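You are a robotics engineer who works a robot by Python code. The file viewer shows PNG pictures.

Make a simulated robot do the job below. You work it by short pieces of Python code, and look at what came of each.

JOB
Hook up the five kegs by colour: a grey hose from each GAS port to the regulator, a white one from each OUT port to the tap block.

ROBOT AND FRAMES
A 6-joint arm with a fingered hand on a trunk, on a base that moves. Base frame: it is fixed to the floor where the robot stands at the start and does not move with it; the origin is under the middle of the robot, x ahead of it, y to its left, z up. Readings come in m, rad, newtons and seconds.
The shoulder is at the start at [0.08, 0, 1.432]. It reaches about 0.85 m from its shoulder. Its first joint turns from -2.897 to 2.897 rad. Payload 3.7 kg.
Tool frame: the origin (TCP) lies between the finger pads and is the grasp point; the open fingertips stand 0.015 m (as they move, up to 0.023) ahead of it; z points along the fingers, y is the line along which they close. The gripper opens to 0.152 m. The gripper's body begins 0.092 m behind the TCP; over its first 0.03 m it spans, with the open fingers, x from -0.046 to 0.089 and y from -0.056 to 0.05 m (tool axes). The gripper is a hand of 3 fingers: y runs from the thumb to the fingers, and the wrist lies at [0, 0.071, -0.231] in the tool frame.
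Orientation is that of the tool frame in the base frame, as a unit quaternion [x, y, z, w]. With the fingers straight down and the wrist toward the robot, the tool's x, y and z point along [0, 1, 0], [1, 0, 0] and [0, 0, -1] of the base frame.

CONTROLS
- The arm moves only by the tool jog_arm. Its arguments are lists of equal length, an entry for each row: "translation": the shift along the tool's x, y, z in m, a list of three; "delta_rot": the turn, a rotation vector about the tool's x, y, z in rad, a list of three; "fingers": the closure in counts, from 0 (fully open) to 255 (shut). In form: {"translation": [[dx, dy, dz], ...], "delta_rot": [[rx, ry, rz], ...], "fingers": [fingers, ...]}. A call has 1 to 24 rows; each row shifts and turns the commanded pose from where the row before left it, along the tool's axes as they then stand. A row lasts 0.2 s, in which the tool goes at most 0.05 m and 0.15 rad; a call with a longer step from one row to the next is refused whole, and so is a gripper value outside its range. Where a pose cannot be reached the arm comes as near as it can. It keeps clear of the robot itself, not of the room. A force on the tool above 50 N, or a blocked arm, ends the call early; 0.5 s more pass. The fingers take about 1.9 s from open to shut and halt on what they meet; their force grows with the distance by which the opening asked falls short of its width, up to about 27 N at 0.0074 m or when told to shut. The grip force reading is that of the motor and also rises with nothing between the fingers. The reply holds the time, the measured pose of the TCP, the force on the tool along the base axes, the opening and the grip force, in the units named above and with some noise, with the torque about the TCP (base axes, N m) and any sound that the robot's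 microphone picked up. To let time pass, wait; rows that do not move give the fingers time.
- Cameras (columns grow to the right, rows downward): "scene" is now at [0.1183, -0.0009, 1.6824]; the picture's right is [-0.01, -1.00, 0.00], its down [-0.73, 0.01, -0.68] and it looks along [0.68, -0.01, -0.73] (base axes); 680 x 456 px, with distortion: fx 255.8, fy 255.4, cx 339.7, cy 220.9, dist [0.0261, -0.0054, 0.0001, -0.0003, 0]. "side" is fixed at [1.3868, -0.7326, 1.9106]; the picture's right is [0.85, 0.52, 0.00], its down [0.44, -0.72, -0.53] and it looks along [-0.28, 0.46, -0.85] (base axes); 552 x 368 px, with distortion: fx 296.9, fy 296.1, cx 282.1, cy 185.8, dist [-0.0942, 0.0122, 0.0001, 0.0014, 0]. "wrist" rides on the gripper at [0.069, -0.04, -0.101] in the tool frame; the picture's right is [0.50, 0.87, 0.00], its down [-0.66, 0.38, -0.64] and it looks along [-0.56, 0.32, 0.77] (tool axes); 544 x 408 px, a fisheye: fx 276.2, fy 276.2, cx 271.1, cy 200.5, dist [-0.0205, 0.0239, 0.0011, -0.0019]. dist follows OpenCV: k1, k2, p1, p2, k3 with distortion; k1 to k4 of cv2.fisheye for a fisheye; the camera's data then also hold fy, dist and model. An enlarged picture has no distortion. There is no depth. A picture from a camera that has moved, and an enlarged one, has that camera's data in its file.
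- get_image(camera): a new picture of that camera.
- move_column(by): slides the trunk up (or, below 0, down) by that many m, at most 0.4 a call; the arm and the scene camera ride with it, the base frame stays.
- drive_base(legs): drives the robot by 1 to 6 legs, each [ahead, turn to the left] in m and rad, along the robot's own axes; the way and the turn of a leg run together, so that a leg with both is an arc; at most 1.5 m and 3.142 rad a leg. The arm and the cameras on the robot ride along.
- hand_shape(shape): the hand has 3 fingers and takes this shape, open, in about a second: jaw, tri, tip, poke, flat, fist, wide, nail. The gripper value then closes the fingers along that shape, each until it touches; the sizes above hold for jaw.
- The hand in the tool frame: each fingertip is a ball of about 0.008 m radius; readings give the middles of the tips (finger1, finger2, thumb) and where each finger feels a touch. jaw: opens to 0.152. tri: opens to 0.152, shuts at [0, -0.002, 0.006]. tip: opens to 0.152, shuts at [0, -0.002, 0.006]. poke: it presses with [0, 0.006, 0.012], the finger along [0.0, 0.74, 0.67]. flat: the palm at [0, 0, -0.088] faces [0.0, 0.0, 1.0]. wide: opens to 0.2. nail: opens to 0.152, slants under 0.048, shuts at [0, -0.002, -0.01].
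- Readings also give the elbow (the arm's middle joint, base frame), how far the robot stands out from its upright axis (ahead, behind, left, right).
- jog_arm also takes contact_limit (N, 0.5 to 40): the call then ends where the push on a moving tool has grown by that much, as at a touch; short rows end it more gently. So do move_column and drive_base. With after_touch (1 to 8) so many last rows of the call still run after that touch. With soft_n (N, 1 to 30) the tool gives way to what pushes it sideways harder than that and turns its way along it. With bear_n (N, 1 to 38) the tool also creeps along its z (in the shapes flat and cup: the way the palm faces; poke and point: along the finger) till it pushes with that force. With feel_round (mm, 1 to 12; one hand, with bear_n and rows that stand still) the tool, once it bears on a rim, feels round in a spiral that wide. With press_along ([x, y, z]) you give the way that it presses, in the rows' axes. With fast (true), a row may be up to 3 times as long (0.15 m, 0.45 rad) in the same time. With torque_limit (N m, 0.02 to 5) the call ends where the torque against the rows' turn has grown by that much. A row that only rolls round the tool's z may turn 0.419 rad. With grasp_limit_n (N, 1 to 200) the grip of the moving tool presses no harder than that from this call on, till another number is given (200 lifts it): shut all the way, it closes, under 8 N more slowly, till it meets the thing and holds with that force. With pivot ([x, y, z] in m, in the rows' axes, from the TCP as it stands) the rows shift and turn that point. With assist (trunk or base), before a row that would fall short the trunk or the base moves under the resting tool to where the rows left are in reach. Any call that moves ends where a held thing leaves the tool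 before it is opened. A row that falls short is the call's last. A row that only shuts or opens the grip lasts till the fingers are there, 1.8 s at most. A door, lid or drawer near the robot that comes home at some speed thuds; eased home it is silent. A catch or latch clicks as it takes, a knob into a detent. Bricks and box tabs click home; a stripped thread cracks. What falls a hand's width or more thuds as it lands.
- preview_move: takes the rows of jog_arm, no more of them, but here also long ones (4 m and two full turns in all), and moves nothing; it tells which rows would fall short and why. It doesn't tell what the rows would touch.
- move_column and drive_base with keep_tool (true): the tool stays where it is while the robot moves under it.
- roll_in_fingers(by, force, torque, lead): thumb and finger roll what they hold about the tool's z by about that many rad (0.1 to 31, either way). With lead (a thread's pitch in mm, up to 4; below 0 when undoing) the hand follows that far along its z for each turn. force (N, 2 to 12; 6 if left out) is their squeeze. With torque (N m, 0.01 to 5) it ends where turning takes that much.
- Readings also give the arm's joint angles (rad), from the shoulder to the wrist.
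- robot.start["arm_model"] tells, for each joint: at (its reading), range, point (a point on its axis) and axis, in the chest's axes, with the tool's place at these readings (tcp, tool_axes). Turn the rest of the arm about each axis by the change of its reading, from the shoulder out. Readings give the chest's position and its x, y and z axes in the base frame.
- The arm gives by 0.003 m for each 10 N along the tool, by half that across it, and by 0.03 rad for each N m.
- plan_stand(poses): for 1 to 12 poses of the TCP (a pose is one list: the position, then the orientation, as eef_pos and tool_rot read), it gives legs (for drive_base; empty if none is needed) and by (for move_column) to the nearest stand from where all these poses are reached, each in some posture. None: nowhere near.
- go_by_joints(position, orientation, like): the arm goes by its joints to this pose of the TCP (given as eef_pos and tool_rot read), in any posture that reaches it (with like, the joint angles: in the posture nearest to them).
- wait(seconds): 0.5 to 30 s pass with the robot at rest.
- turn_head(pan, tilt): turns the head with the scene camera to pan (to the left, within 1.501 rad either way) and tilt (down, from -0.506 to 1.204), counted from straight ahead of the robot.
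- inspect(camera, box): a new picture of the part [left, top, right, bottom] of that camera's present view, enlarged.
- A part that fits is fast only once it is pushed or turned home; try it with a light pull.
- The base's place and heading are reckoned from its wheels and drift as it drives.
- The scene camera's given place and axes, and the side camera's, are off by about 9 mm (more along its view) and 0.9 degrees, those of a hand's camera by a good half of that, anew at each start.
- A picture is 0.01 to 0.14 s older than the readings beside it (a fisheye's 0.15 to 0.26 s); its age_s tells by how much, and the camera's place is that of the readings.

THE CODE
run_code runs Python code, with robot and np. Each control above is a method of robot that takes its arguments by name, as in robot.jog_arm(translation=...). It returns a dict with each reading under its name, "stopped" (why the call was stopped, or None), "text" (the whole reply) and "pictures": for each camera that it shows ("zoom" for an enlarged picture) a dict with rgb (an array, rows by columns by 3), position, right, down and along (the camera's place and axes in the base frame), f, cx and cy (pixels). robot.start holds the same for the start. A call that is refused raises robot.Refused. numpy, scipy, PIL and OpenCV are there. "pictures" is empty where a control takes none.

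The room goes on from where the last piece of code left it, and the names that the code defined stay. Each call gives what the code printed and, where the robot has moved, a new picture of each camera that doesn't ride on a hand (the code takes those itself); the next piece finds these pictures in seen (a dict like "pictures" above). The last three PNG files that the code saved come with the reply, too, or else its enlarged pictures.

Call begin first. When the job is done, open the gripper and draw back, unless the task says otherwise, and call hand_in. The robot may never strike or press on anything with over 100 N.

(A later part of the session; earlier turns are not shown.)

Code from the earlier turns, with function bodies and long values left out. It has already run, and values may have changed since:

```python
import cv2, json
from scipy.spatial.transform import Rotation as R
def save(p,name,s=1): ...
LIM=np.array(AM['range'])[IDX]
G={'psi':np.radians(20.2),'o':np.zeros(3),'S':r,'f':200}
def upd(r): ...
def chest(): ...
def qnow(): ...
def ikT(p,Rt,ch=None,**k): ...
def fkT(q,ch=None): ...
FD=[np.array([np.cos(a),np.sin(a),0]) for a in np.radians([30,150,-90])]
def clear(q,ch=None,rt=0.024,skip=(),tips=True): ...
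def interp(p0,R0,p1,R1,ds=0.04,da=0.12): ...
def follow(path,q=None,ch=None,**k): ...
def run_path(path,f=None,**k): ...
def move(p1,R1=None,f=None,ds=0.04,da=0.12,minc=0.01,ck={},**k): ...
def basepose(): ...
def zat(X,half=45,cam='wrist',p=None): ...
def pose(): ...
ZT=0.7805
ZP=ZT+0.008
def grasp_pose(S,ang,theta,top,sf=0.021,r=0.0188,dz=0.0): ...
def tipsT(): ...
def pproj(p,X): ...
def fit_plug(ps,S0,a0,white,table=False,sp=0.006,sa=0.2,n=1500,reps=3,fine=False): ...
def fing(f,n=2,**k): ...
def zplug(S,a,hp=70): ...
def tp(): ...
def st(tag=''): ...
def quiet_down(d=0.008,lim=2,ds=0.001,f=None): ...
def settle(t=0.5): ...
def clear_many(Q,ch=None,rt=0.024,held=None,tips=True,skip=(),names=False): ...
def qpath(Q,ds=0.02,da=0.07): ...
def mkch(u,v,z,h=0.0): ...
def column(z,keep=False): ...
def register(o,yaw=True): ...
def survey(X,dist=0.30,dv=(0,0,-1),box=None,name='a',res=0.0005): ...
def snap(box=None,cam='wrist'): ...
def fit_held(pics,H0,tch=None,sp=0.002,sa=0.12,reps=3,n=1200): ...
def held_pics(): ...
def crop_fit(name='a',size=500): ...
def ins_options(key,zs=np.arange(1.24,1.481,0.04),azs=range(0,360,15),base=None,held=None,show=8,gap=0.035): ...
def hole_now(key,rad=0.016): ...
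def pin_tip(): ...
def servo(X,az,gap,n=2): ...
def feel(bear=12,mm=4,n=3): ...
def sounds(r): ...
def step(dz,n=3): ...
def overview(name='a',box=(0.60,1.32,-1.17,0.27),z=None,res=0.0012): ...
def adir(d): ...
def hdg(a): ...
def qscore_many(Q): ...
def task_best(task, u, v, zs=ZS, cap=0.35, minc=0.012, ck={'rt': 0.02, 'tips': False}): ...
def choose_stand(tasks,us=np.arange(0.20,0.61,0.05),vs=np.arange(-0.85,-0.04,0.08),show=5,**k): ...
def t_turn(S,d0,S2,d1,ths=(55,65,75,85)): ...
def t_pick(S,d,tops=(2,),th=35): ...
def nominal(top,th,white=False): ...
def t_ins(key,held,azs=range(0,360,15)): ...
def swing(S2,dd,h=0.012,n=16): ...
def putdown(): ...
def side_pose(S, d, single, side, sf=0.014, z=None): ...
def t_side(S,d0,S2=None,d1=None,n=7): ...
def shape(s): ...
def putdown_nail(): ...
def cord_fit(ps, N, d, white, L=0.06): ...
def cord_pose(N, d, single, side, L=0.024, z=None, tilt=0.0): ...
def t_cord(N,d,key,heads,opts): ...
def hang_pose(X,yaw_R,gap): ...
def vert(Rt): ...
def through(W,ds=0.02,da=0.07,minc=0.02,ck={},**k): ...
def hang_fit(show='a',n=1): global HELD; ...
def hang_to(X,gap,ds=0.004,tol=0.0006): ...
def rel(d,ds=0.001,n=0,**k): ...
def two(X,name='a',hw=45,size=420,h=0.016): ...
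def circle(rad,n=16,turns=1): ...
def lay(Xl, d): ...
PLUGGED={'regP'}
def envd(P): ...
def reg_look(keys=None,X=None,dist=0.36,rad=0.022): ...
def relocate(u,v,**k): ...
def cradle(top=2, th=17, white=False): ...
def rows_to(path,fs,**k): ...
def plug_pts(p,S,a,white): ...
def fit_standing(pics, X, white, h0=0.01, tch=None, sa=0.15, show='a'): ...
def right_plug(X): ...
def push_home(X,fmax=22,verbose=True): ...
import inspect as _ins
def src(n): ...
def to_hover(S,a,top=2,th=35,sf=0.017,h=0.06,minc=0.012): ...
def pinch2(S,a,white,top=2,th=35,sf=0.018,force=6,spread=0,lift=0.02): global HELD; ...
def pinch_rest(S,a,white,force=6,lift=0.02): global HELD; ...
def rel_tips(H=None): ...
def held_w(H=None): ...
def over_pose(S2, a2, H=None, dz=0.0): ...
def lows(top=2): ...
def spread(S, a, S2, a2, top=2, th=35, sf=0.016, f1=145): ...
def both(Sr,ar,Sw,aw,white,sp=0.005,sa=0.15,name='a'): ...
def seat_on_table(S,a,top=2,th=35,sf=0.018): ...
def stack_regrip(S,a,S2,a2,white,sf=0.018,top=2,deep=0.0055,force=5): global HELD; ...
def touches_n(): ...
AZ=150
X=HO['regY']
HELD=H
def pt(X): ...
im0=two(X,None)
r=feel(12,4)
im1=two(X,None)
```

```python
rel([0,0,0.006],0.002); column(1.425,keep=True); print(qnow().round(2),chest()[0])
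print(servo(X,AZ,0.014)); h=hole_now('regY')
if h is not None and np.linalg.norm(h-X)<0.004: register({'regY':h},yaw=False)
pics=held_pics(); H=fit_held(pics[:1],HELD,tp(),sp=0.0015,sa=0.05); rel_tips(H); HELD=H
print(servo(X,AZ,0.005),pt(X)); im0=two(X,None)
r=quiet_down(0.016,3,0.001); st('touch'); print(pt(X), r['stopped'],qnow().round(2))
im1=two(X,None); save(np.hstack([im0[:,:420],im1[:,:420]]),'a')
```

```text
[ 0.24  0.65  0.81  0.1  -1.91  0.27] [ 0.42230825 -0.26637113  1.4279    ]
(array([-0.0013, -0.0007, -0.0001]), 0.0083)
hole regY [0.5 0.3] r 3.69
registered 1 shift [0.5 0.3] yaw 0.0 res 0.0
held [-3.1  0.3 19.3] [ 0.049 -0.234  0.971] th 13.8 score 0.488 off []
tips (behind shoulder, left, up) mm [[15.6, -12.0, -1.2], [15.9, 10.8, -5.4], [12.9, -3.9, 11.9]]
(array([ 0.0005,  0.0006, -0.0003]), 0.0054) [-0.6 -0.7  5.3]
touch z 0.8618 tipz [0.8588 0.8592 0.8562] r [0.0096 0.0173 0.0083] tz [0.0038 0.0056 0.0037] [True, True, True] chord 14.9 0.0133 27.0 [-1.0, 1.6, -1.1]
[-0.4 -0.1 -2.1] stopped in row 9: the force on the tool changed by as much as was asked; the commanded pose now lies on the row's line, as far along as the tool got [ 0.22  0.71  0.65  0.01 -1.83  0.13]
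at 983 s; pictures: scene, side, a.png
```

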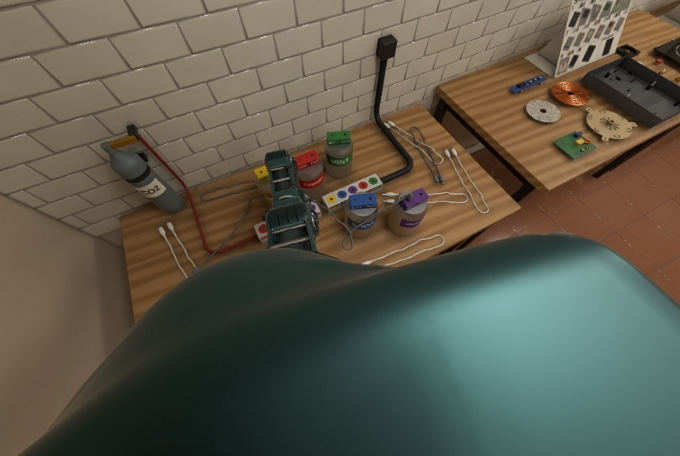

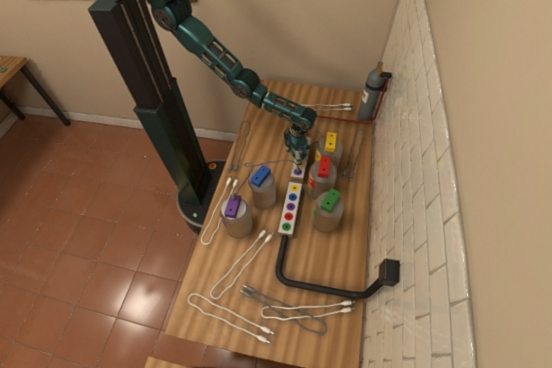

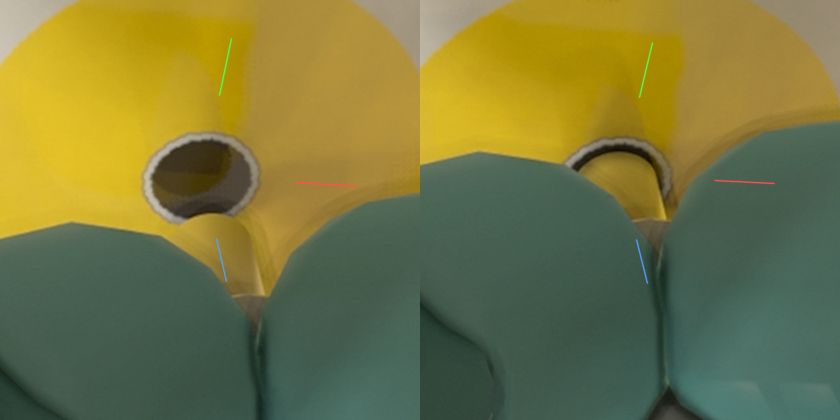

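```python
for i in range(5):
    r=upd(robot.move_column(by=-0.002)); r=settle(); F=r.get('mean force',r['wrist_force']); print(pt(X),np.round(F,1),sounds(r))
    if F[2]>7 or np.hypot(F[0],F[1])>5: break
save(two(X,None),'a'); st('in'); print(qnow().round(2))
```

```text
[-0.5 -0.2 -3.2] [-1.3  1.5  0.7] []
[-0.4 -0.3 -3.6] [-1.4  2.   2.6] []
[-0.7 -0.1 -6.1] [-1.3  1.2  2.9] []
[ 0.1 -0.1 -8.5] [-1.3  1.3  3.2] []
[-0.2  0.7 -9.5] [-1.   2.5  5.1] []
in z 0.8544 tipz [0.8515 0.8519 0.8488] r [0.0096 0.0173 0.0083] tz [0.0038 0.0056 0.0037] [True, True, True] chord 16.0 0.0135 26.9 [-1.2, 2.0, 4.6]
[ 0.22  0.71  0.66  0.01 -1.83  0.13]
at 989 s; pictures: scene, side, a.png
```

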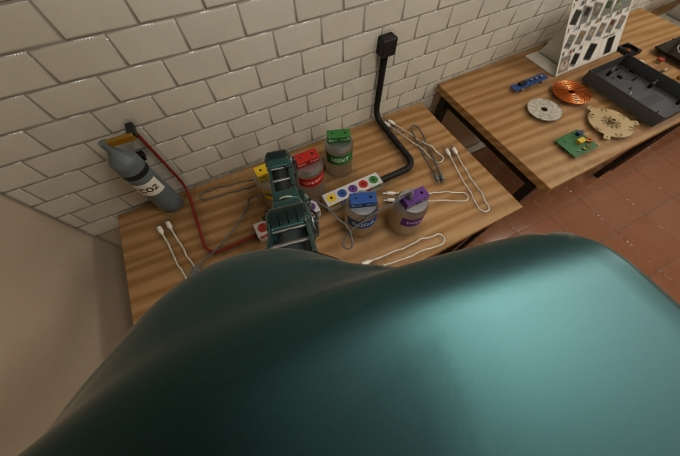

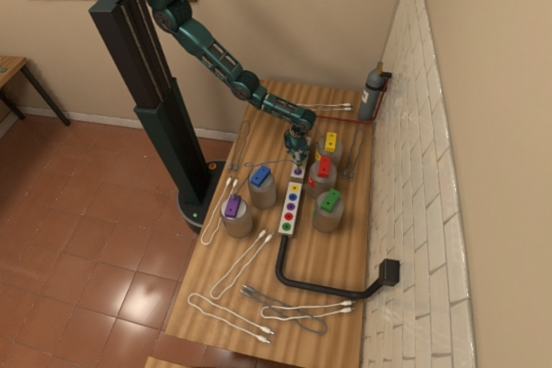

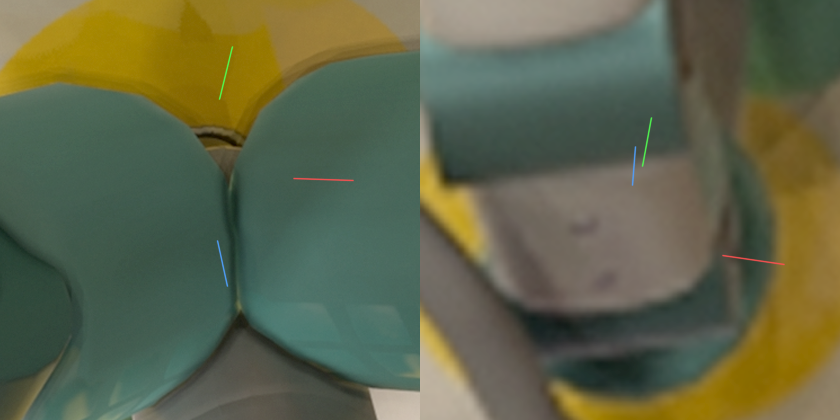

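```python
def force():
    r=settle(); return np.array(r.get('mean force',r['wrist_force'])),r
def push_col(X,fmax=21,d=0.0015,n=20):
    snapd=False; log=[]
    for i in range(n):
        r=upd(robot.move_column(by=-d)); s=sounds(r); F,r2=force(); s=s+sounds(r2)
        log.append((float(pt(X)[2]),round(float(F[2]),1),round(float(np.hypot(F[0],F[1])),1))+(('SNAP',) if s else ()))
        if s: snapd=True; print(s)
        if r['stopped']: print(r['stopped']); break
        if F[2]>fmax or np.hypot(F[0],F[1])>7 or (snapd and F[2]>12): break
    print(log); return snapd
def pull_test(X,lim=3.0,d=0.0015,n=12):
    log=[]
    for i in range(n):
        r=upd(robot.move_column(by=d)); s=sounds(r); F,r2=force(); s=s+sounds(r2)
        log.append((float(pt(X)[2]),round(float(F[2]),1))+tuple(s))
        if F[2]<-lim or r['stopped']: break
    print('pull',log)
    upd(robot.move_column(by=-d))
sn=push_col(X); st('home')
if sn: pull_test(X,4)
```

```text
['heard: snap']
[(-10.4, 6.4, 2.3), (-10.8, 8.3, 2.2), (-12.1, 10.8, 3.2), (-12.1, 12.2, 3.6), (-14.5, 9.4, 3.2, 'SNAP'), (-16.7, 10.1, 2.9), (-17.1, 12.4, 3.8)]
home z 0.8468 tipz [0.8439 0.8443 0.8412] r [0.0096 0.0173 0.0083] tz [0.0038 0.0056 0.0037] [True, True, True] chord 15.4 0.0136 26.9 [-3.1, 1.2, 12.5]
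pull [(-17.0, 10.9), (-17.2, 7.1), (-17.0, 4.7), (-16.1, 0.6), (-15.7, -2.4), (-15.2, -5.1)]
at 1005 s; pictures: scene, side
```

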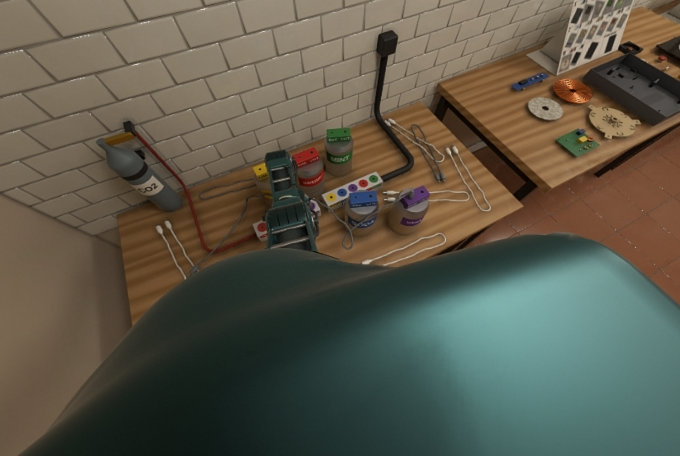

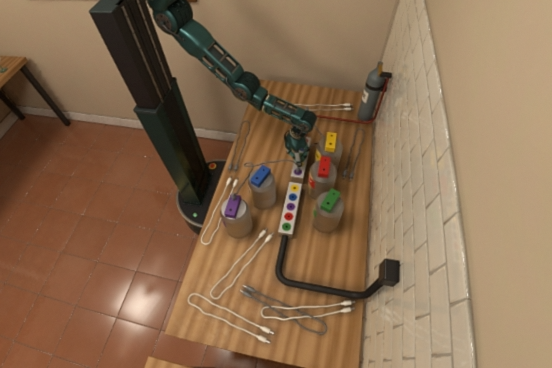

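```python
def release(key,up=0.11):
    fing(224); rel([0,0,0.004],0.002); fing(214); st('214')
    rel([0,0,0.012],0.003,contact_limit=3); fing(200)
    r=rel([0,0,0.03],0.005,contact_limit=3)
    PLUGGED.add(key); G['target']=None
    p,Rt=pose(); G['pic_rel']=snap([150,60,400,310])
    if up:
        c=chest()[0][2]; d=min(1.48-c,up)
        if d>0.005: upd(robot.move_column(by=float(d),contact_limit=4))
        if up-d>0.005: move(pose()[0]+[0,0,up-d],ds=0.005,minc=-1,contact_limit=4)
    st('clear')
release('regY'); save(G['pic_rel'],'a'); overview('b')
```

```text
214 z 0.853 tipz [0.8486 0.8508 0.8429] r [0.0196 0.0206 0.0195] tz [0.006  0.0058 0.0057] [False, False, False] chord None 0.0249 0.1 [0.2, -0.1, 0.3]
Traceback (most recent call last):
  File "code134", line 12, in <module>
    release('regY'); save(G['pic_rel'],'a'); overview('b')
    ~~~~~~~^^^^^^^^
  File "code134", line 10, in release
    if up-d>0.005: move(pose()[0]+[0,0,up-d],ds=0.005,minc=-1,contact_limit=4)
                   ~~~~^^^^^^^^^^^^^^^^^^^^^^^^^^^^^^^^^^^^^^^^^^^^^^^^^^^^^^^
  File "code9", line 90, in move
    if qs is None or wv[0]<minc: raise Exception('path bad %s'%(wv,))
                                 ^^^^^^^^^^^^^^^^^^^^^^^^^^^^^^^^^^^^
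Exception: path bad ('limit', 0, array([ 0.23,  0.66,  0.91,  0.01, -2.03,  0.14]))
at 1016 s; pictures: scene, side, 1597_zoom.png
```

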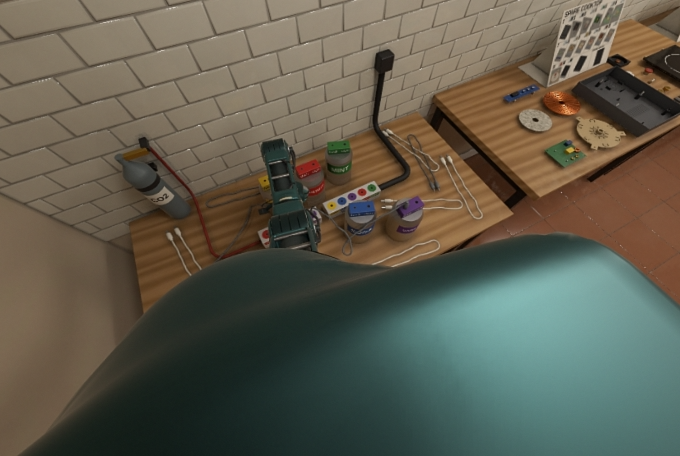

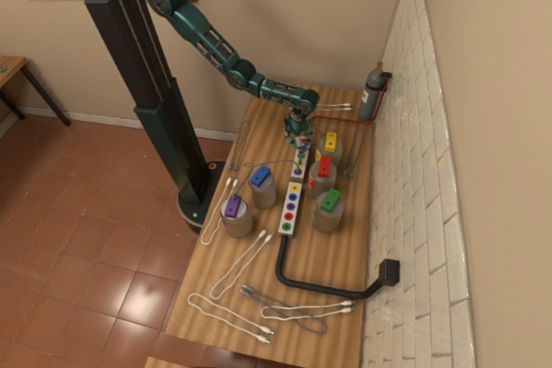

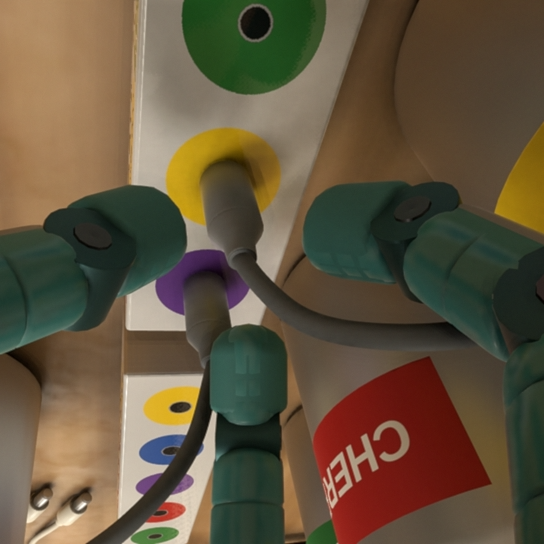

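```python
def pos_path(pT,n=None,q5lo=-1.93,w=np.array([1,1,1,0.5,0.5,0.2])):
    q=qnow().copy(); p0=fkT(q)[0]; off=pose()[0]-p0; pT=np.array(pT)-off; n=n or max(2,int(np.linalg.norm(pT-p0)/0.004)); Q=[q.copy()]; R0=fkT(q)[1]; q50=q[4]
    from scipy.optimize import least_squares
    for t in np.linspace(0,1,n+1)[1:]:
        pg=p0+(pT-p0)*t; lo=LIM[:,0]+0.05; hi=LIM[:,1]-0.05; lo[4]=min(q5lo,q50+(q5lo-q50)*min(1,t*3)) if q50<q5lo else q5lo; lo[2]=min(0.5,q[2]-1e-6)
        def f(x):
            p,Rt=fkT(x)[:2]; return np.r_[(p-pg)*300,R.from_matrix(R0.T@Rt).as_rotvec(),(x-q)*0.3]
        q=least_squares(f,np.clip(q,lo+1e-7,hi-1e-7),bounds=(lo,hi)).x; Q.append(q.copy())
    return np.array(Q)
def shift_free(d,ds=0.01,minc=0.0,**k):
    Q=pos_path(pose()[0]+np.array(d)); c=clear_many(Q[len(Q)//3:],rt=0.024,tips=False,names=True); print('free shift',c,Q[-1].round(2))
    if c[0]<minc: raise Exception('shift bad')
    return run_path(qpath(Q,ds,0.05),**k)
shift_free([-0.01,0,0.07],contact_limit=4); st('clear'); overview('b')
```

```text
free shift (0.0453, 'kegY', 'f1m', 0) [-0.05  0.87  0.5  -0.27 -1.93  1.18]
Traceback (most recent call last):
  File "code135", line 14, in <module>
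    shift_free([-0.01,0,0.07],contact_limit=4); st('clear'); overview('b')
    ~~~~~~~~~~^^^^^^^^^^^^^^^^^^^^^^^^^^^^^^^^
  File "code135", line 13, in shift_free
    return run_path(qpath(Q,ds,0.05),**k)
  File "code9", line 82, in run_path
    r=upd(robot.jog_arm(translation=T[i:i+24],delta_rot=D[i:i+24],fingers=[int(f)]*len(T[i:i+24]),**k))
          ~~~~~~~~~~~~~^^^^^^^^^^^^^^^^^^^^^^^^^^^^^^^^^^^^^^^^^^^^^^^^^^^^^^^^^^^^^^^^^^^^^^^^^^^^^^^
Refused: row 3 steps farther than a row can; nothing moved
at 1016 s; pictures: scene, side
```

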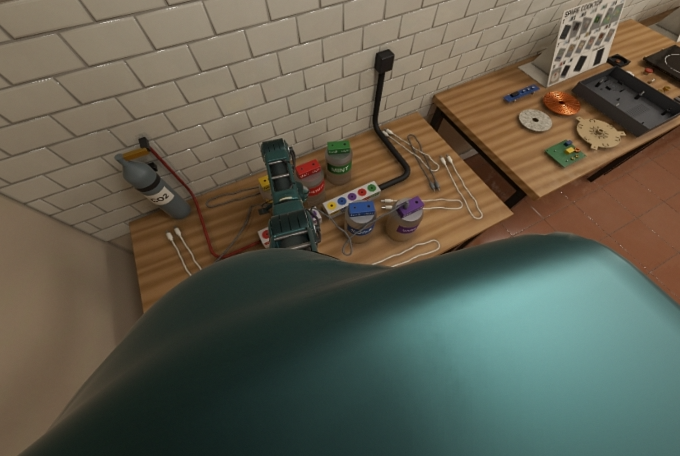

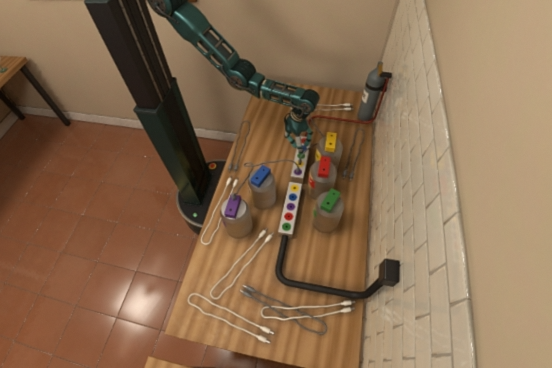

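```python
def pos_path(pT,q5lo=-1.95,n=None):
    q=qnow().copy(); p0,R0=fkT(q)[:2]; pT=np.array(pT)-(pose()[0]-p0); n=n or max(6,int(np.linalg.norm(pT-p0)/0.001)); Q=[q.copy()]; q50=q[4]
    for t in np.linspace(0,1,n+1)[1:]:
        pg=p0+(pT-p0)*t; qa=[x for x in ikT(pg,fkT(q)[1]) if np.abs(x-q).max()<0.1 and x[4]>q5lo and x[2]>0.5]
        if qa: q=qa[0].copy()
        else:
            q=q.copy()
            if q[4]<q5lo: q[4]=min(q5lo,q[4]+0.004)
            for it in range(6):
                p=fkT(q)[0]; J=np.stack([(fkT(q+1e-5*np.eye(6)[i])[0]-p)/1e-5 for i in range(3)],1); q[:3]+=np.linalg.solve(J.T@J+1e-6*np.eye(3),J.T@(pg-p))
        Q.append(q.copy())
    return np.array(Q)
Q=pos_path(pose()[0]+[-0.01,0,0.07]); print(Q[::10].round(2))
shift_free([-0.01,0,0.07],contact_limit=4); st('clear'); overview('b')
```

```text
[[ 0.22  0.66  0.89  0.01 -2.02  0.14]
 [ 0.23  0.86  0.51  0.01 -1.98  0.14]
 [ 0.23  0.95  0.34  0.01 -1.95  0.14]
 [ 0.23  1.    0.27  0.01 -1.95  0.14]
 [ 0.23  1.05  0.2   0.01 -1.95  0.14]
 [ 0.23  1.09  0.14  0.01 -1.95  0.14]
 [ 0.23  1.13  0.08  0.01 -1.95  0.14]
 [ 0.23  1.16  0.03  0.01 -1.95  0.14]]
free shift (0.0607, 'kegY', 'f1m', 0) [ 0.23  1.16  0.03  0.01 -1.95  0.14]
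clear z 1.0202 tipz [1.0124 1.0155 1.0149] r [0.0242 0.0245 0.0243] tz [0.0055 0.0057 0.0067] [False, False, False] chord None 0.0326 0.1 [0.2, 0.2, -0.3]
at 1019 s; pictures: scene, side, b.png
```

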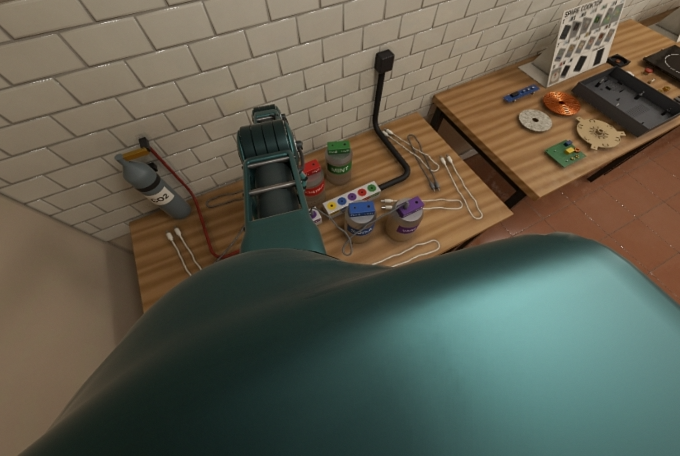

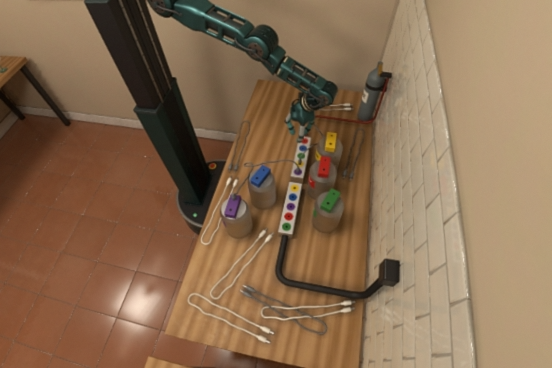

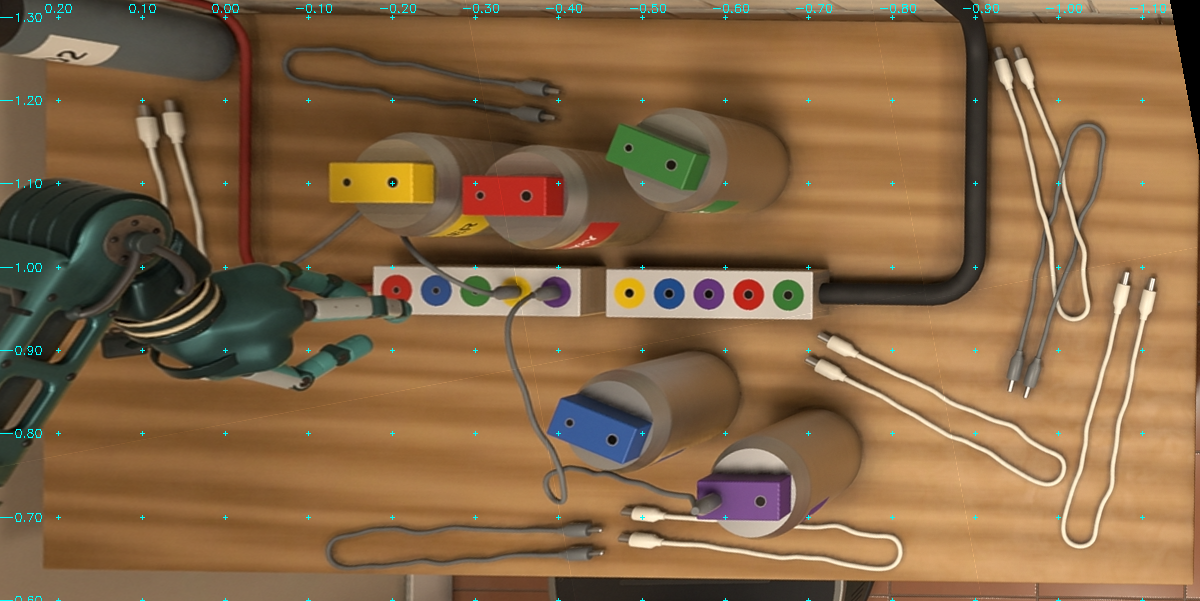

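```python
print(qnow().round(2),chest()[0])
w=survey((0.90,-0.05),dist=0.32,box=(0.72,1.14,-0.42,0.2),res=0.0006); print(qnow().round(2))
```

```text
[ 0.23  1.17  0.02  0.01 -1.95  0.13] [ 0.42149642 -0.26627386  1.4779    ]
[-0.06  0.33  1.24  1.17 -1.82  0.83]
at 1025 s; pictures: scene, side, a.png
```

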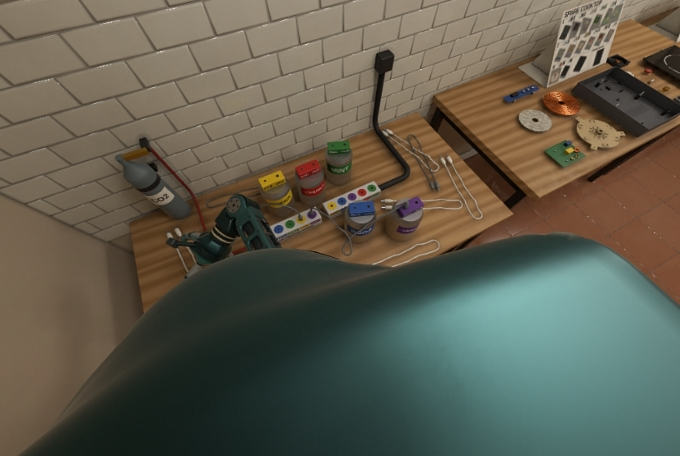

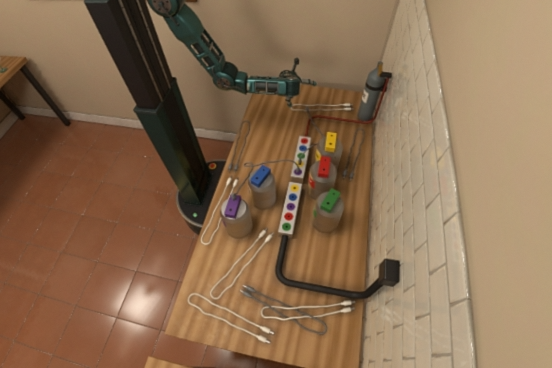

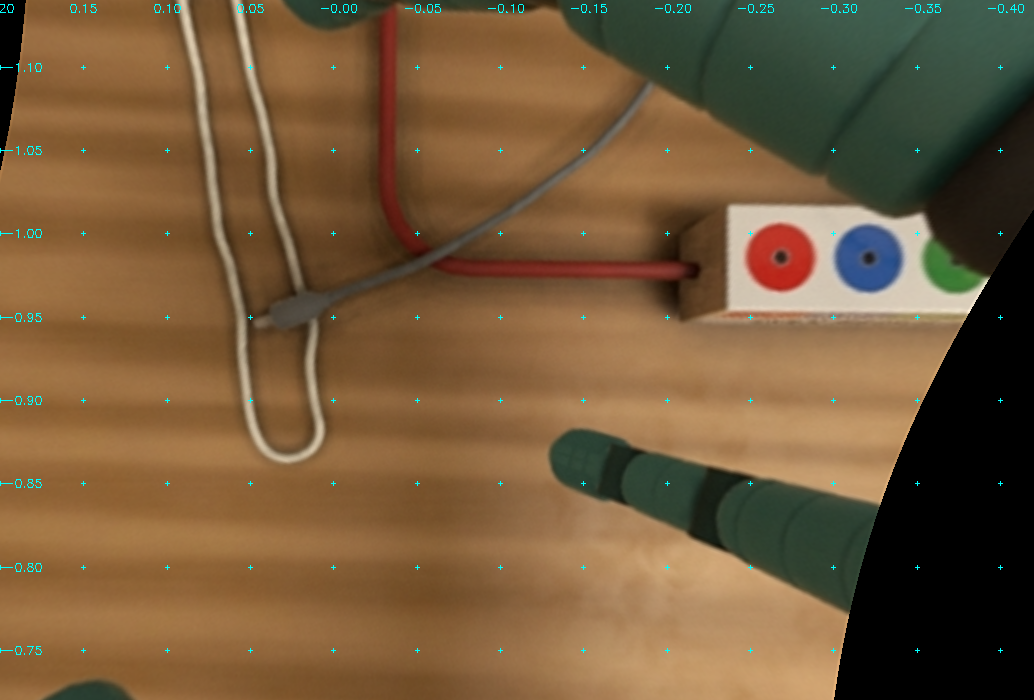

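```python
w=snap(); z1=zat(np.array([0.977,-0.11,0.79]),70); z2=zat(np.array([0.977,-0.11,0.79]),25,'side')
def redline(p,v,z=0.79):
    us=np.arange(0.95,1.0,0.0002); out=[]
    for dv in (-0.004,-0.002,0,0.002,0.004):
        P=np.c_[us,np.full(len(us),v+dv),np.full(len(us),z)]; uv=pproj(p,P).astype(np.float32); c=cv2.remap(p['rgb'],uv[None,:,0],uv[None,:,1],cv2.INTER_LINEAR)[0].astype(float)
        out.append(c[:,0]/(c[:,1]+8))
    m=np.mean(out,0); b=np.median(m); k=m>(b+m.max())/2
    return us[k].mean(),k.sum()*0.2
for v in (-0.09,-0.11,-0.13,-0.16,-0.19):
    (ua,wa),(ub,wb)=redline(z1,v),redline(z2,v); A,B=z1['position'],z2['position']
    ka=(ua-A[0])/(0.79-A[2]); kb=(ub-B[0])/(0.79-B[2]); dz=(ub-ua)/(ka-kb); print(v,'u',round(ua+ka*dz,4),'z',round(0.79+dz,4),'w',round(wa,1),round(wb,1))
pics=[zplug(np.array([0.951,0.035,0.79]),adir(105),45),zat(np.array([0.953,0.025,0.79]),23,'side')]
Sw,aw,s_=fit_plug(pics,[0.951,0.035,0.79],adir(105),False,sp=0.004,sa=0.15); print(Sw.round(4),aw.round(3),hdg(aw),s_)
G['hfit']=(pics,[(Sw,aw)]*2,False); crop_fit('a'); save(z1,'b')
```

```text
-0.09 u 0.9775 z 0.7969 w 9.8 9.2
-0.11 u 0.9772 z 0.7975 w 9.8 9.2
-0.13 u 0.977 z 0.7975 w 9.8 9.2
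-0.16 u 0.9767 z 0.7975 w 10.0 9.4
-0.19 u 0.9755 z 0.8008 w 10.0 15.4
[0.9505 0.0333 0.7877] [-0.276  0.932 -0.235] 106.50559224940596 0.6
at 1025 s; pictures: a.png, b.png
```

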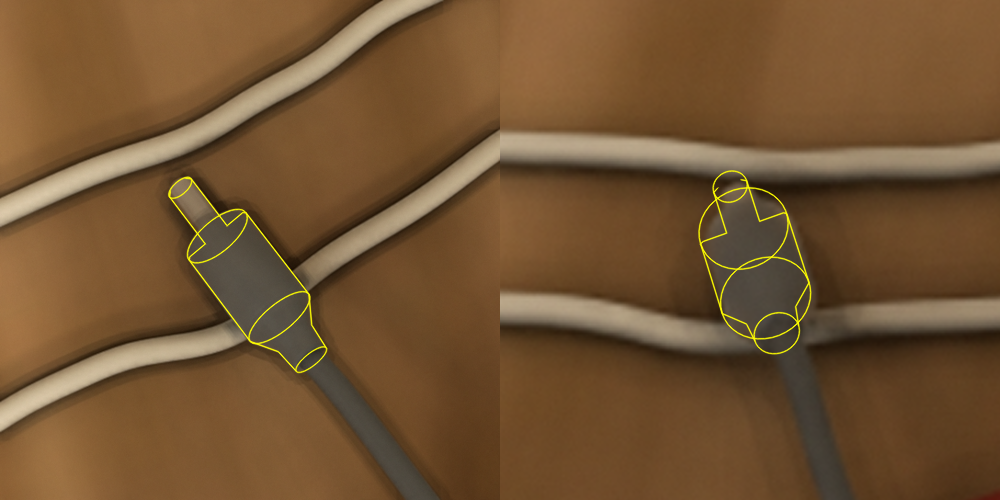

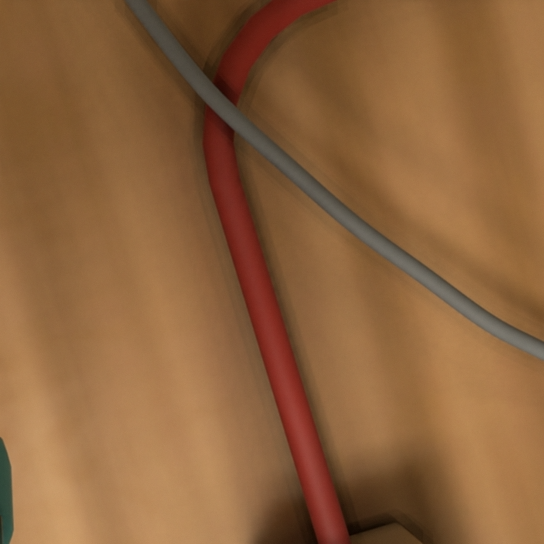

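```python
RS=np.array([0.9774,-0.086,0.7975+0.0045+0.0078]); Ra=adir(90)
def t_pair(S,d,S2,d2,dz,th=35,top=2):
    p,Rt=grasp_pose(S,np.radians(d),np.radians(th),top); p2,R2=grasp_pose(S2,np.radians(d2),np.radians(th),top,dz=dz)
    return [(top,[(p,Rt),(p+[0,0,0.04],Rt),(p2+[0,0,0.03],R2),(p2,R2)])]
tk=t_pair(Sw,106.5,RS,90,RS[2]-ZP-0.006)
out=choose_stand([tk,t_ins('Yg',cradle(2,17))],vs=np.arange(-0.53,-0.04,0.08),minc=0.006)
print(out[0][3][0][3].round(2))
```

```text
here: -0.3 (0.42, -0.27) [(-0.3, 2, 1.16, -0.008), (0.13, 75, 1.24, 0.044)]
-0.04 (0.55, -0.45) [(-0.04, 2, 1.2, -0.008), (0.38, 60, 1.48, 0.041)]
-0.04 (0.55, -0.37) [(-0.04, 2, 1.24, -0.008), (0.36, 45, 1.48, 0.04)]
-0.04 (0.6, -0.45) [(-0.04, 2, 1.24, -0.008), (0.31, 60, 1.48, 0.041)]
-0.04 (0.6, -0.37) [(-0.04, 2, 1.28, -0.008), (0.29, 45, 1.48, 0.04)]
-0.05 (0.5, -0.37) [(-0.05, 2, 1.16, -0.008), (0.37, 45, 1.44, 0.04)]
[[-0.56  0.53  0.99  1.68 -1.31  1.49]
 [-0.56  0.51  1.17  1.63 -1.29  1.66]
 [-0.32  0.21  1.67  1.56 -1.24  1.87]
 [-0.32  0.2   1.57  1.6  -1.24  1.75]]
at 1025 s; pictures: none, as the robot has not moved
```

```python
o=[x for x in out if x[1:3]==(0.5,-0.37)][0]; Q=o[3][0][3]; ch=mkch(0.5,-0.37,1.16)
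print([clear(q,ch,rt=0.02,tips=False) for q in Q]); print([clear(q,ch,rt=0.02,tips=False,skip=('red',)) for q in Q]); print(Q.round(2))
relocate(0.5,-0.37); print(basepose())
```

```text
[(-0.0085, 'blocks', 'fore'), (0.0181, 'blocks', 'fore'), (0.0091, 'kegY', 'wrist'), (-0.008, 'plugregY', 'wrist')]
[(-0.0085, 'blocks', 'fore'), (0.0181, 'blocks', 'fore'), (0.0091, 'kegY', 'wrist'), (-0.008, 'plugregY', 'wrist')]
[[-0.36  0.55  1.11  1.65 -1.5   1.65]
 [-0.36  0.55  1.26  1.64 -1.49  1.8 ]
 [-0.09  0.33  1.64  1.62 -1.46  1.97]
 [-0.09  0.31  1.56  1.63 -1.46  1.86]]
base [ 0.506 -0.366  0.023]
registered 9 shift [ 0.2 -2.8] yaw -0.26 res 0.4
[ 0.505138   -0.36511133  0.02779555]
at 1050 s; pictures: scene, side, 1641_zoom.png, 1642_zoom.png, 1643_zoom.png
```

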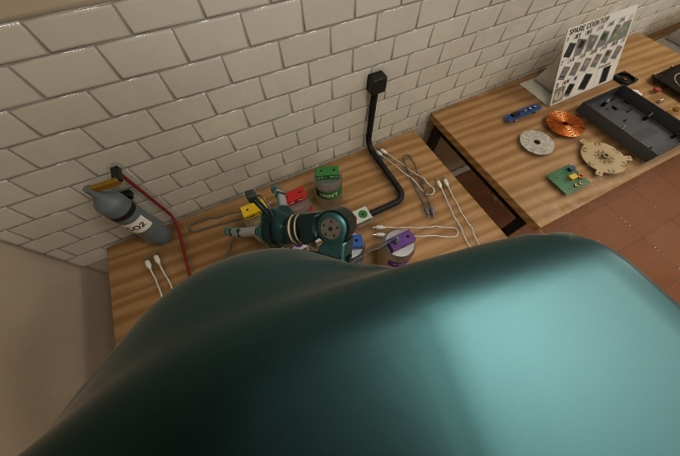

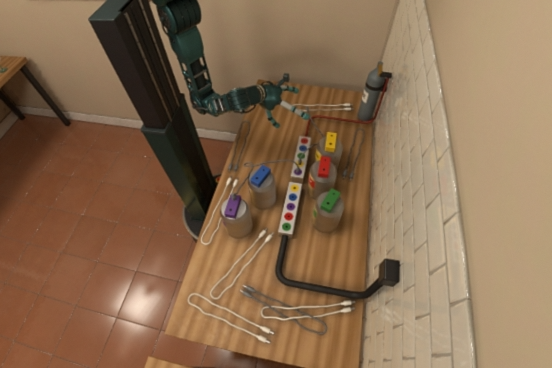

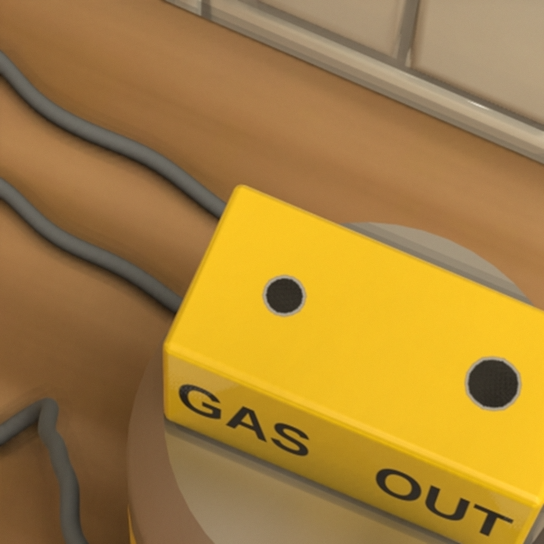

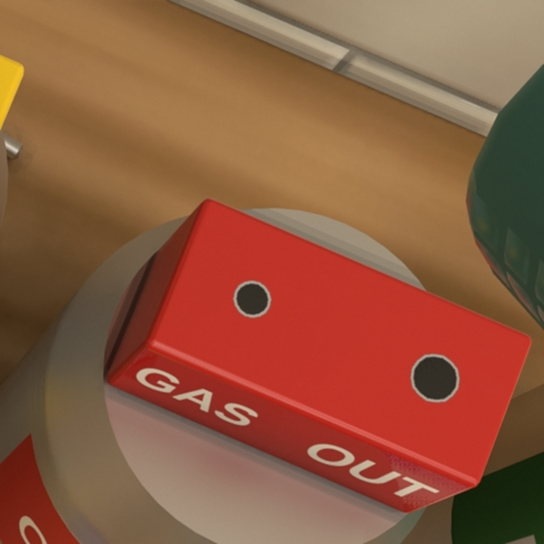

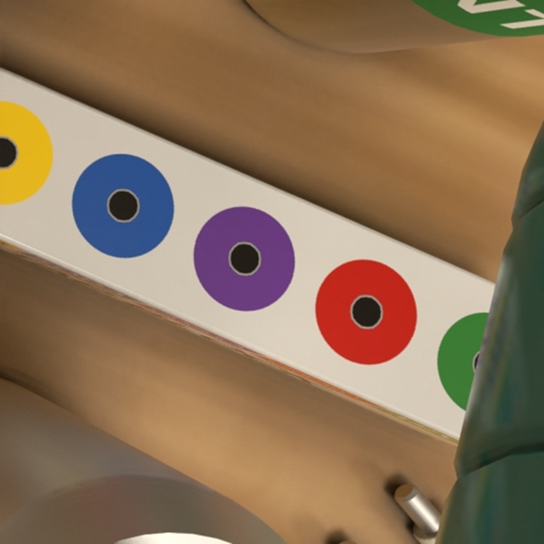

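```python
b=basepose()
for top in (2,0,1):
  for th in (35,40,44):
    for d1,d2 in ((104,90),(100,78),(96,72)):
        tk=t_pair(Sw,d1,RS,d2,RS[2]-ZP-0.006,th=th,top=top); r=task_best(tk,b[0],b[1],minc=0.02)
        if r[3] is not None: print(top,th,d1,d2,r[0],r[2],[clear(q,mkch(b[0],b[1],r[2]),rt=0.02,tips=False,skip=('red','table')) for q in r[3][[0,3]]],r[3][0].round(2))
```

```text
2 35 104 90 -0.46 1.2 [(-0.0077, 'blocks', 'wrist'), (-0.008, 'plugregY', 'wrist')] [-0.35  0.49  1.05  1.66 -1.47  1.53]
2 35 100 78 -0.48 1.24 [(-0.0084, 'blocks', 'wrist'), (0.0087, 'blocks', 'palm')] [-0.36  0.46  0.95  1.69 -1.41  1.39]
2 35 96 72 -0.48 1.24 [(-0.0084, 'blocks', 'wrist'), (0.0087, 'blocks', 'f1b')] [-0.37  0.39  1.07  1.69 -1.32  1.43]
2 40 104 90 0.07 1.2 [(0.0125, 'blocks', 'wrist'), (0.0097, 'kegY', 'wrist')] [-0.37  0.49  1.13  1.56 -1.45  1.62]
2 40 100 78 0.06 1.24 [(0.0117, 'blocks', 'wrist'), (0.0178, 'blocks', 'f1b')] [-0.38  0.45  1.05  1.59 -1.37  1.5 ]
2 40 96 72 -0.03 1.24 [(0.0115, 'blocks', 'wrist'), (0.0178, 'blocks', 'f1b')] [-0.38  0.39  1.15  1.58 -1.29  1.54]
2 44 104 90 0.11 1.24 [(0.0288, 'blocks', 'wrist'), (0.0109, 'kegY', 'wrist')] [-0.39  0.51  1.01  1.51 -1.43  1.52]
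2 44 100 78 0.16 1.2 [(0.0268, 'blocks', 'fore'), (0.0251, 'blocks', 'f1b')] [-0.39  0.43  1.28  1.47 -1.37  1.74]
2 44 96 72 0.07 1.2 [(0.0261, 'blocks', 'fore'), (0.0241, 'blocks', 'f1p')] [-0.4   0.38  1.37  1.44 -1.29  1.78]
1 35 104 90 -1.38 1.36 [(0.0709, 'blocks', 'cam'), (-0.0385, 'blocks', 'cam')] [-0.52  0.38  0.96  0.48 -0.64 -2.33]
1 35 100 78 -0.99 1.36 [(0.0686, 'blocks', 'cam'), (-0.0218, 'blocks', 'cam')] [-0.54  0.33  1.03  0.38 -0.63 -2.18]
1 35 96 72 -0.83 1.36 [(0.0671, 'blocks', 'cam'), (-0.0058, 'blocks', 'cam')] [-0.56  0.29  1.09  0.26 -0.62 -2.02]
1 40 104 90 -1.03 1.2 [(0.0723, 'blocks', 'cam'), (-0.0266, 'blocks', 'cam')] [-0.55  0.37  1.64  0.2  -1.3  -2.02]
1 40 100 78 -0.88 1.36 [(0.07, 'blocks', 'cam'), (-0.022, 'blocks', 'cam')] [-0.57  0.34  1.08  0.21 -0.7  -2.06]
1 40 96 72 -0.58 1.24 [(0.0685, 'blocks', 'cam'), (-0.0062, 'blocks', 'cam')] [-0.6   0.29  1.61  0.08 -1.17 -1.86]
1 44 104 90 -0.74 1.36 [(0.0741, 'blocks', 'cam'), (-0.0172, 'blocks', 'cam')] [-0.59  0.38  1.05  0.18 -0.75 -2.12]
1 44 100 78 -0.74 1.36 [(0.0718, 'blocks', 'cam'), (-0.0172, 'blocks', 'cam')] [-0.61  0.35  1.1   0.1  -0.75 -1.99]
1 44 96 72 -0.4 1.36 [(0.0703, 'blocks', 'cam'), (-0.006, 'blocks', 'cam')] [-0.63  0.32  1.15  0.01 -0.77 -1.85]
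at 1050 s; pictures: none, as the robot has not moved
```

```python
fing(203); column(1.36)
to_hover(Sw,adir(102),th=42,sf=0.019,h=0.07); column(1.24,keep=True)
p,Rt=grasp_pose(Sw,np.radians(102),np.radians(42),2,sf=0.019); move(p+[0,0,0.03],Rt,minc=0.0,ck={'tips':False}); fing(170); settle()
pics=[zplug(Sw,aw,90)]
S_,a_,s_=fit_plug(pics,Sw,aw,False,sp=0.002,sa=0.05); print(S_.round(4),a_.round(3),hdg(a_),s_, Sw.round(4))
G['hfit']=(pics,[(S_,a_)],False); crop_fit('a'); print(qnow().round(2), clear(qnow(),rt=0.03,tips=False))
```

```text
hover q [[-0.35, 0.57, 0.66, 1.6, -1.39, 1.23]]
[0.9503 0.0326 0.7886] [-0.255  0.924 -0.285] 105.4416051738931 0.685 [0.9505 0.0333 0.7877]
[-0.35  0.47  1.14  1.53 -1.4   1.62] (0.0351, 'red', 'f1k1')
at 1063 s; pictures: scene, side, a.png
```

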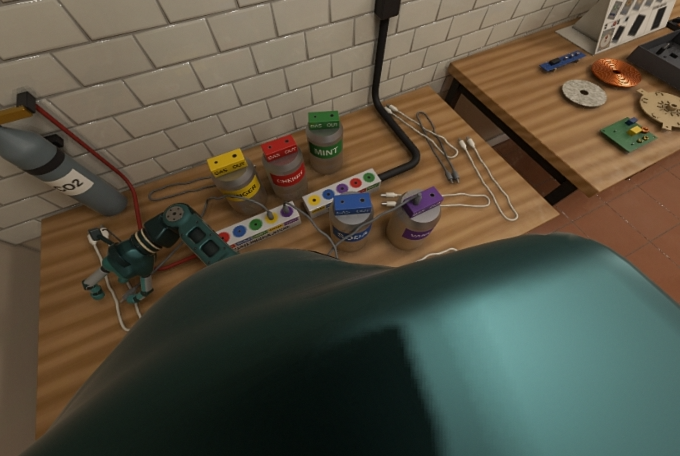

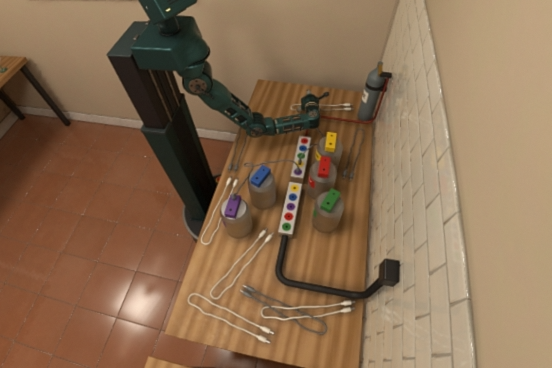

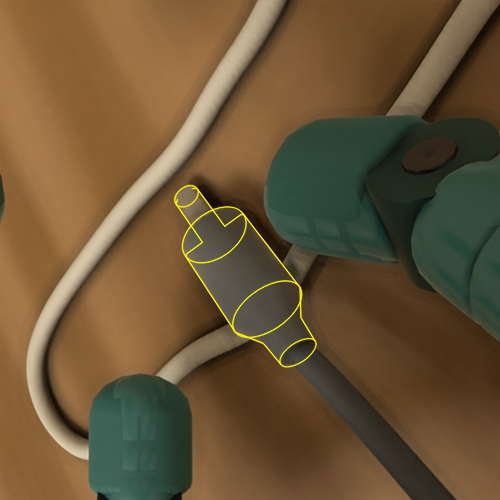

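```python
def seat(S,a,hd=None,top=2,th=35,sf=0.018,zmax=0.0115,press=2.5):
    G['top']=top; hd=hdg(a) if hd is None else hd; C=np.array(S)-np.array(a)*sf
    p,Rt=grasp_pose(C+adir(hd)*sf,np.radians(hd),np.radians(th),top,sf=sf,dz=C[2]-ZP)
    fing(208); move(p+[0,0,0.02],Rt,minc=-1,ds=0.008); settle()
    for i in range(2):
        e=C-tipsT()[lows(top)].mean(0); e[2]=0
        if np.abs(e).max()<0.0008: break
        move(pose()[0]+e,Rt,minc=-1); settle()
    quiet_down(tipsT()[lows(top),2].min()-ZT-0.006,2,0.002); st('208')
    if tipsT()[lows(top),2].min()>ZT+zmax: print('BLOCKED'); return False
    fing(219)
    for i in range(7):
        r=step(-0.001,2); F=r.get('mean force',r['wrist_force'])
        if F[2]>press: break
    st('219'); return True
def ridge_regrip(S,a,S2,hd2,white,th2=35,top=2,deep=0.0055,force=5,above=0.003,lift=0.004,via=None):
    # S2: where the shoulder is to be when the plug lies on the ridge (z = its axis there)
    global HELD
    p0,R0=pose(); a2=adir(hd2); S2=np.array(S2,float); R1=grasp_pose(S2,np.radians(hd2),np.radians(th2),top)[1]
    T=tipsT()[lows(top)].mean(0); sfa=(S-T)@a; Tt=np.array([0,0,0.006])-FD[top]*0.008
    zt=S2[2]+above; p1=np.array([*(S2-a2*sfa)[:2],zt])-R1@Tt; up=np.array([0,0,max(zt+lift-T[2],0.012)]); p2=p1+[0,0,lift]
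    def mk(p0,R0):
        W=[(p0+up,R0)]+(via or [])+[(p2,R1)]; path=interp(p0,R0,*W[0],0.009)
        for A,B in zip(W[:-1],W[1:]): path+=interp(*A,*B,0.02,0.09)
        return path+[(p2,R1)]+interp(p2,R1,p1,R1,0.003)+[(p1,R1)]
    path=mk(p0,R0); qs,wv=follow(path,rt=0.02,tips=False,skip=('red','table','black')); print('rows',len(path),wv,'sf',round(sfa,4))
    if qs is None or wv[0]<0.004: raise Exception('bad path')
    rows_to([(p0-[0,0,0.001],R0)]*4,[255]*4,grasp_limit_n=force); st('pinched')
    if touches_n()<2 or G['S']['opening']<0.004: print('EMPTY'); return False
    r=run_path(mk(*pose()),255); st('over ridge')
    if r['stopped'] and np.linalg.norm(pose()[0]-p1)>0.003:
        if touches_n()<2: print('LOST'); return False
        p,Rt=pose(); path=interp(p,Rt,p2,R1,0.02,0.09)+[(p2,R1)]+interp(p2,R1,p1,R1,0.003)+[(p1,R1)]; run_path(path,255); st('over ridge')
    fing(215,2); st('215'); G['pic_over']=snap([185,105,385,305])
    dz=tipsT()[lows(top),2].mean()-(S2[2]-deep); quiet_down(dz,3,0.002); st('low')
    G['pic_low']=snap([185,105,385,305])
    fing(255,4,grasp_limit_n=10); st('10 N')
    pp,RR=pose(); HELD={'S':RR.T@(S2+[0,0,0.001]-pp),'a':RR.T@a2,'white':white}
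    rel([0,0,0.012],0.003); st('up')
    save(cv2.resize(np.hstack([G['pic_over']['rgb'],G['pic_low']['rgb'],snap([185,105,385,305])['rgb']]),None,fx=0.7,fy=0.7,interpolation=cv2.INTER_AREA),'a'); return True
Sw,aw=S_,a_
if seat(Sw,aw,hd=102,th=42,sf=0.019,zmax=0.016):
    C=np.array([0.9774,-0.098,RS[2]]); ridge_regrip(Sw,aw,C+adir(79)*0.012,79,False,th2=39,above=0.005,lift=0.012)
```

```text
208 z 0.8059 tipz [0.7941 0.7942 0.8181] r [0.0221 0.0218 0.0216] tz [0.0063 0.0057 0.0058] [False, False, False] chord None 0.0286 0.1 [-0.3, 0.2, -0.4]
219 z 0.8038 tipz [0.7933 0.7933 0.8129] r [0.0183 0.018  0.0183] tz [0.0061 0.0063 0.0068] [False, False, False] chord None 0.02 0.1 [0.4, -0.3, 4.5]
rows 17 (0.025, 'blocks', 'f1p', 15) sf 0.0202
pinched z 0.8037 tipz [0.7923 0.7935 0.8035] r [0.0167 0.0154 0.0062] tz [0.0076 0.0062 0.0072] [True, True, True] chord 14.4 0.0022 5.3 [0.8, 0.1, 5.1]
EMPTY
at 1075 s; pictures: scene, side
```

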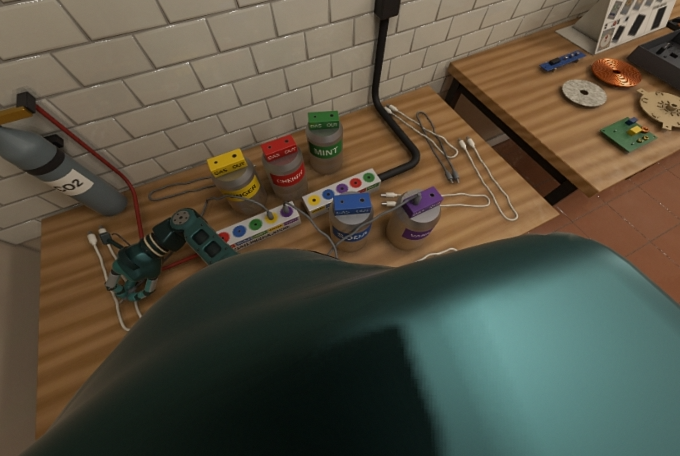

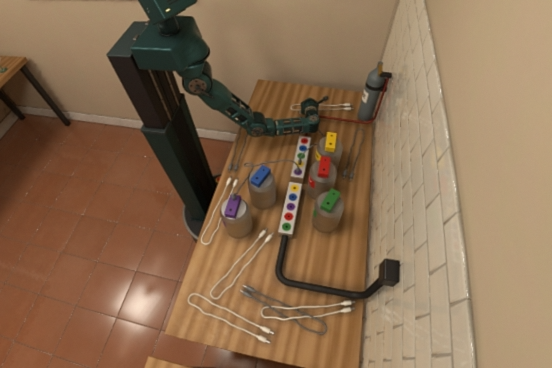

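```python
s_=_ins.getsource(ridge_regrip).replace("G['S']['opening']<0.004","np.hypot(*np.array(G['S']['fingertips'])[lows(top),:2].T).mean()<0.0125")
exec(s_); SRC={'ridge_regrip':s_}
ridge_regrip(Sw,aw,C+adir(79)*0.012,79,False,th2=39,above=0.005,lift=0.012)
```

```text
rows 17 (0.0256, 'blocks', 'f1p', 15) sf 0.0194
pinched z 0.8039 tipz [0.7926 0.7937 0.8037] r [0.0167 0.0154 0.0062] tz [0.0076 0.0062 0.0072] [True, True, True] chord 15.0 0.0021 5.1 [0.2, 0.9, 5.8]
over ridge z 0.8249 tipz [0.8137 0.8147 0.824 ] r [0.0167 0.0154 0.0031] tz [0.0076 0.0062 0.0054] [True, True, True] chord 16.2 0.0021 4.9 [0.8, -2.5, 6.1]
215 z 0.8268 tipz [0.8162 0.8145 0.8388] r [0.0205 0.021  0.0198] tz [0.0055 0.006  0.0054] [False, False, False] chord None 0.0254 0.1 [-0.4, 0.2, -0.3]
low z 0.8111 tipz [0.8005 0.8005 0.823 ] r [0.0205 0.0201 0.0198] tz [0.0055 0.0048 0.0054] [False, False, False] chord None 0.0241 0.1 [-0.2, -0.2, 1.2]
10 N z 0.812 tipz [0.8031 0.8039 0.811 ] r [0.0136 0.01   0.0016] tz [0.0053 0.0061 0.0036] [True, True, True] chord 10.0 0.0029 10.1 [-0.5, 1.4, 2.6]
STOPPED stopped in row 5: the held thing left the tool; the commande
up z 0.8194 tipz [0.8125 0.8125 0.8183] r [0.0098 0.0081 0.0013] tz [0.0044 0.0058 0.0034] [False, False, False] chord None 0.001 10.2 [-0.4, -0.2, 0.3]
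at 1087 s; pictures: scene, side, a.png
```

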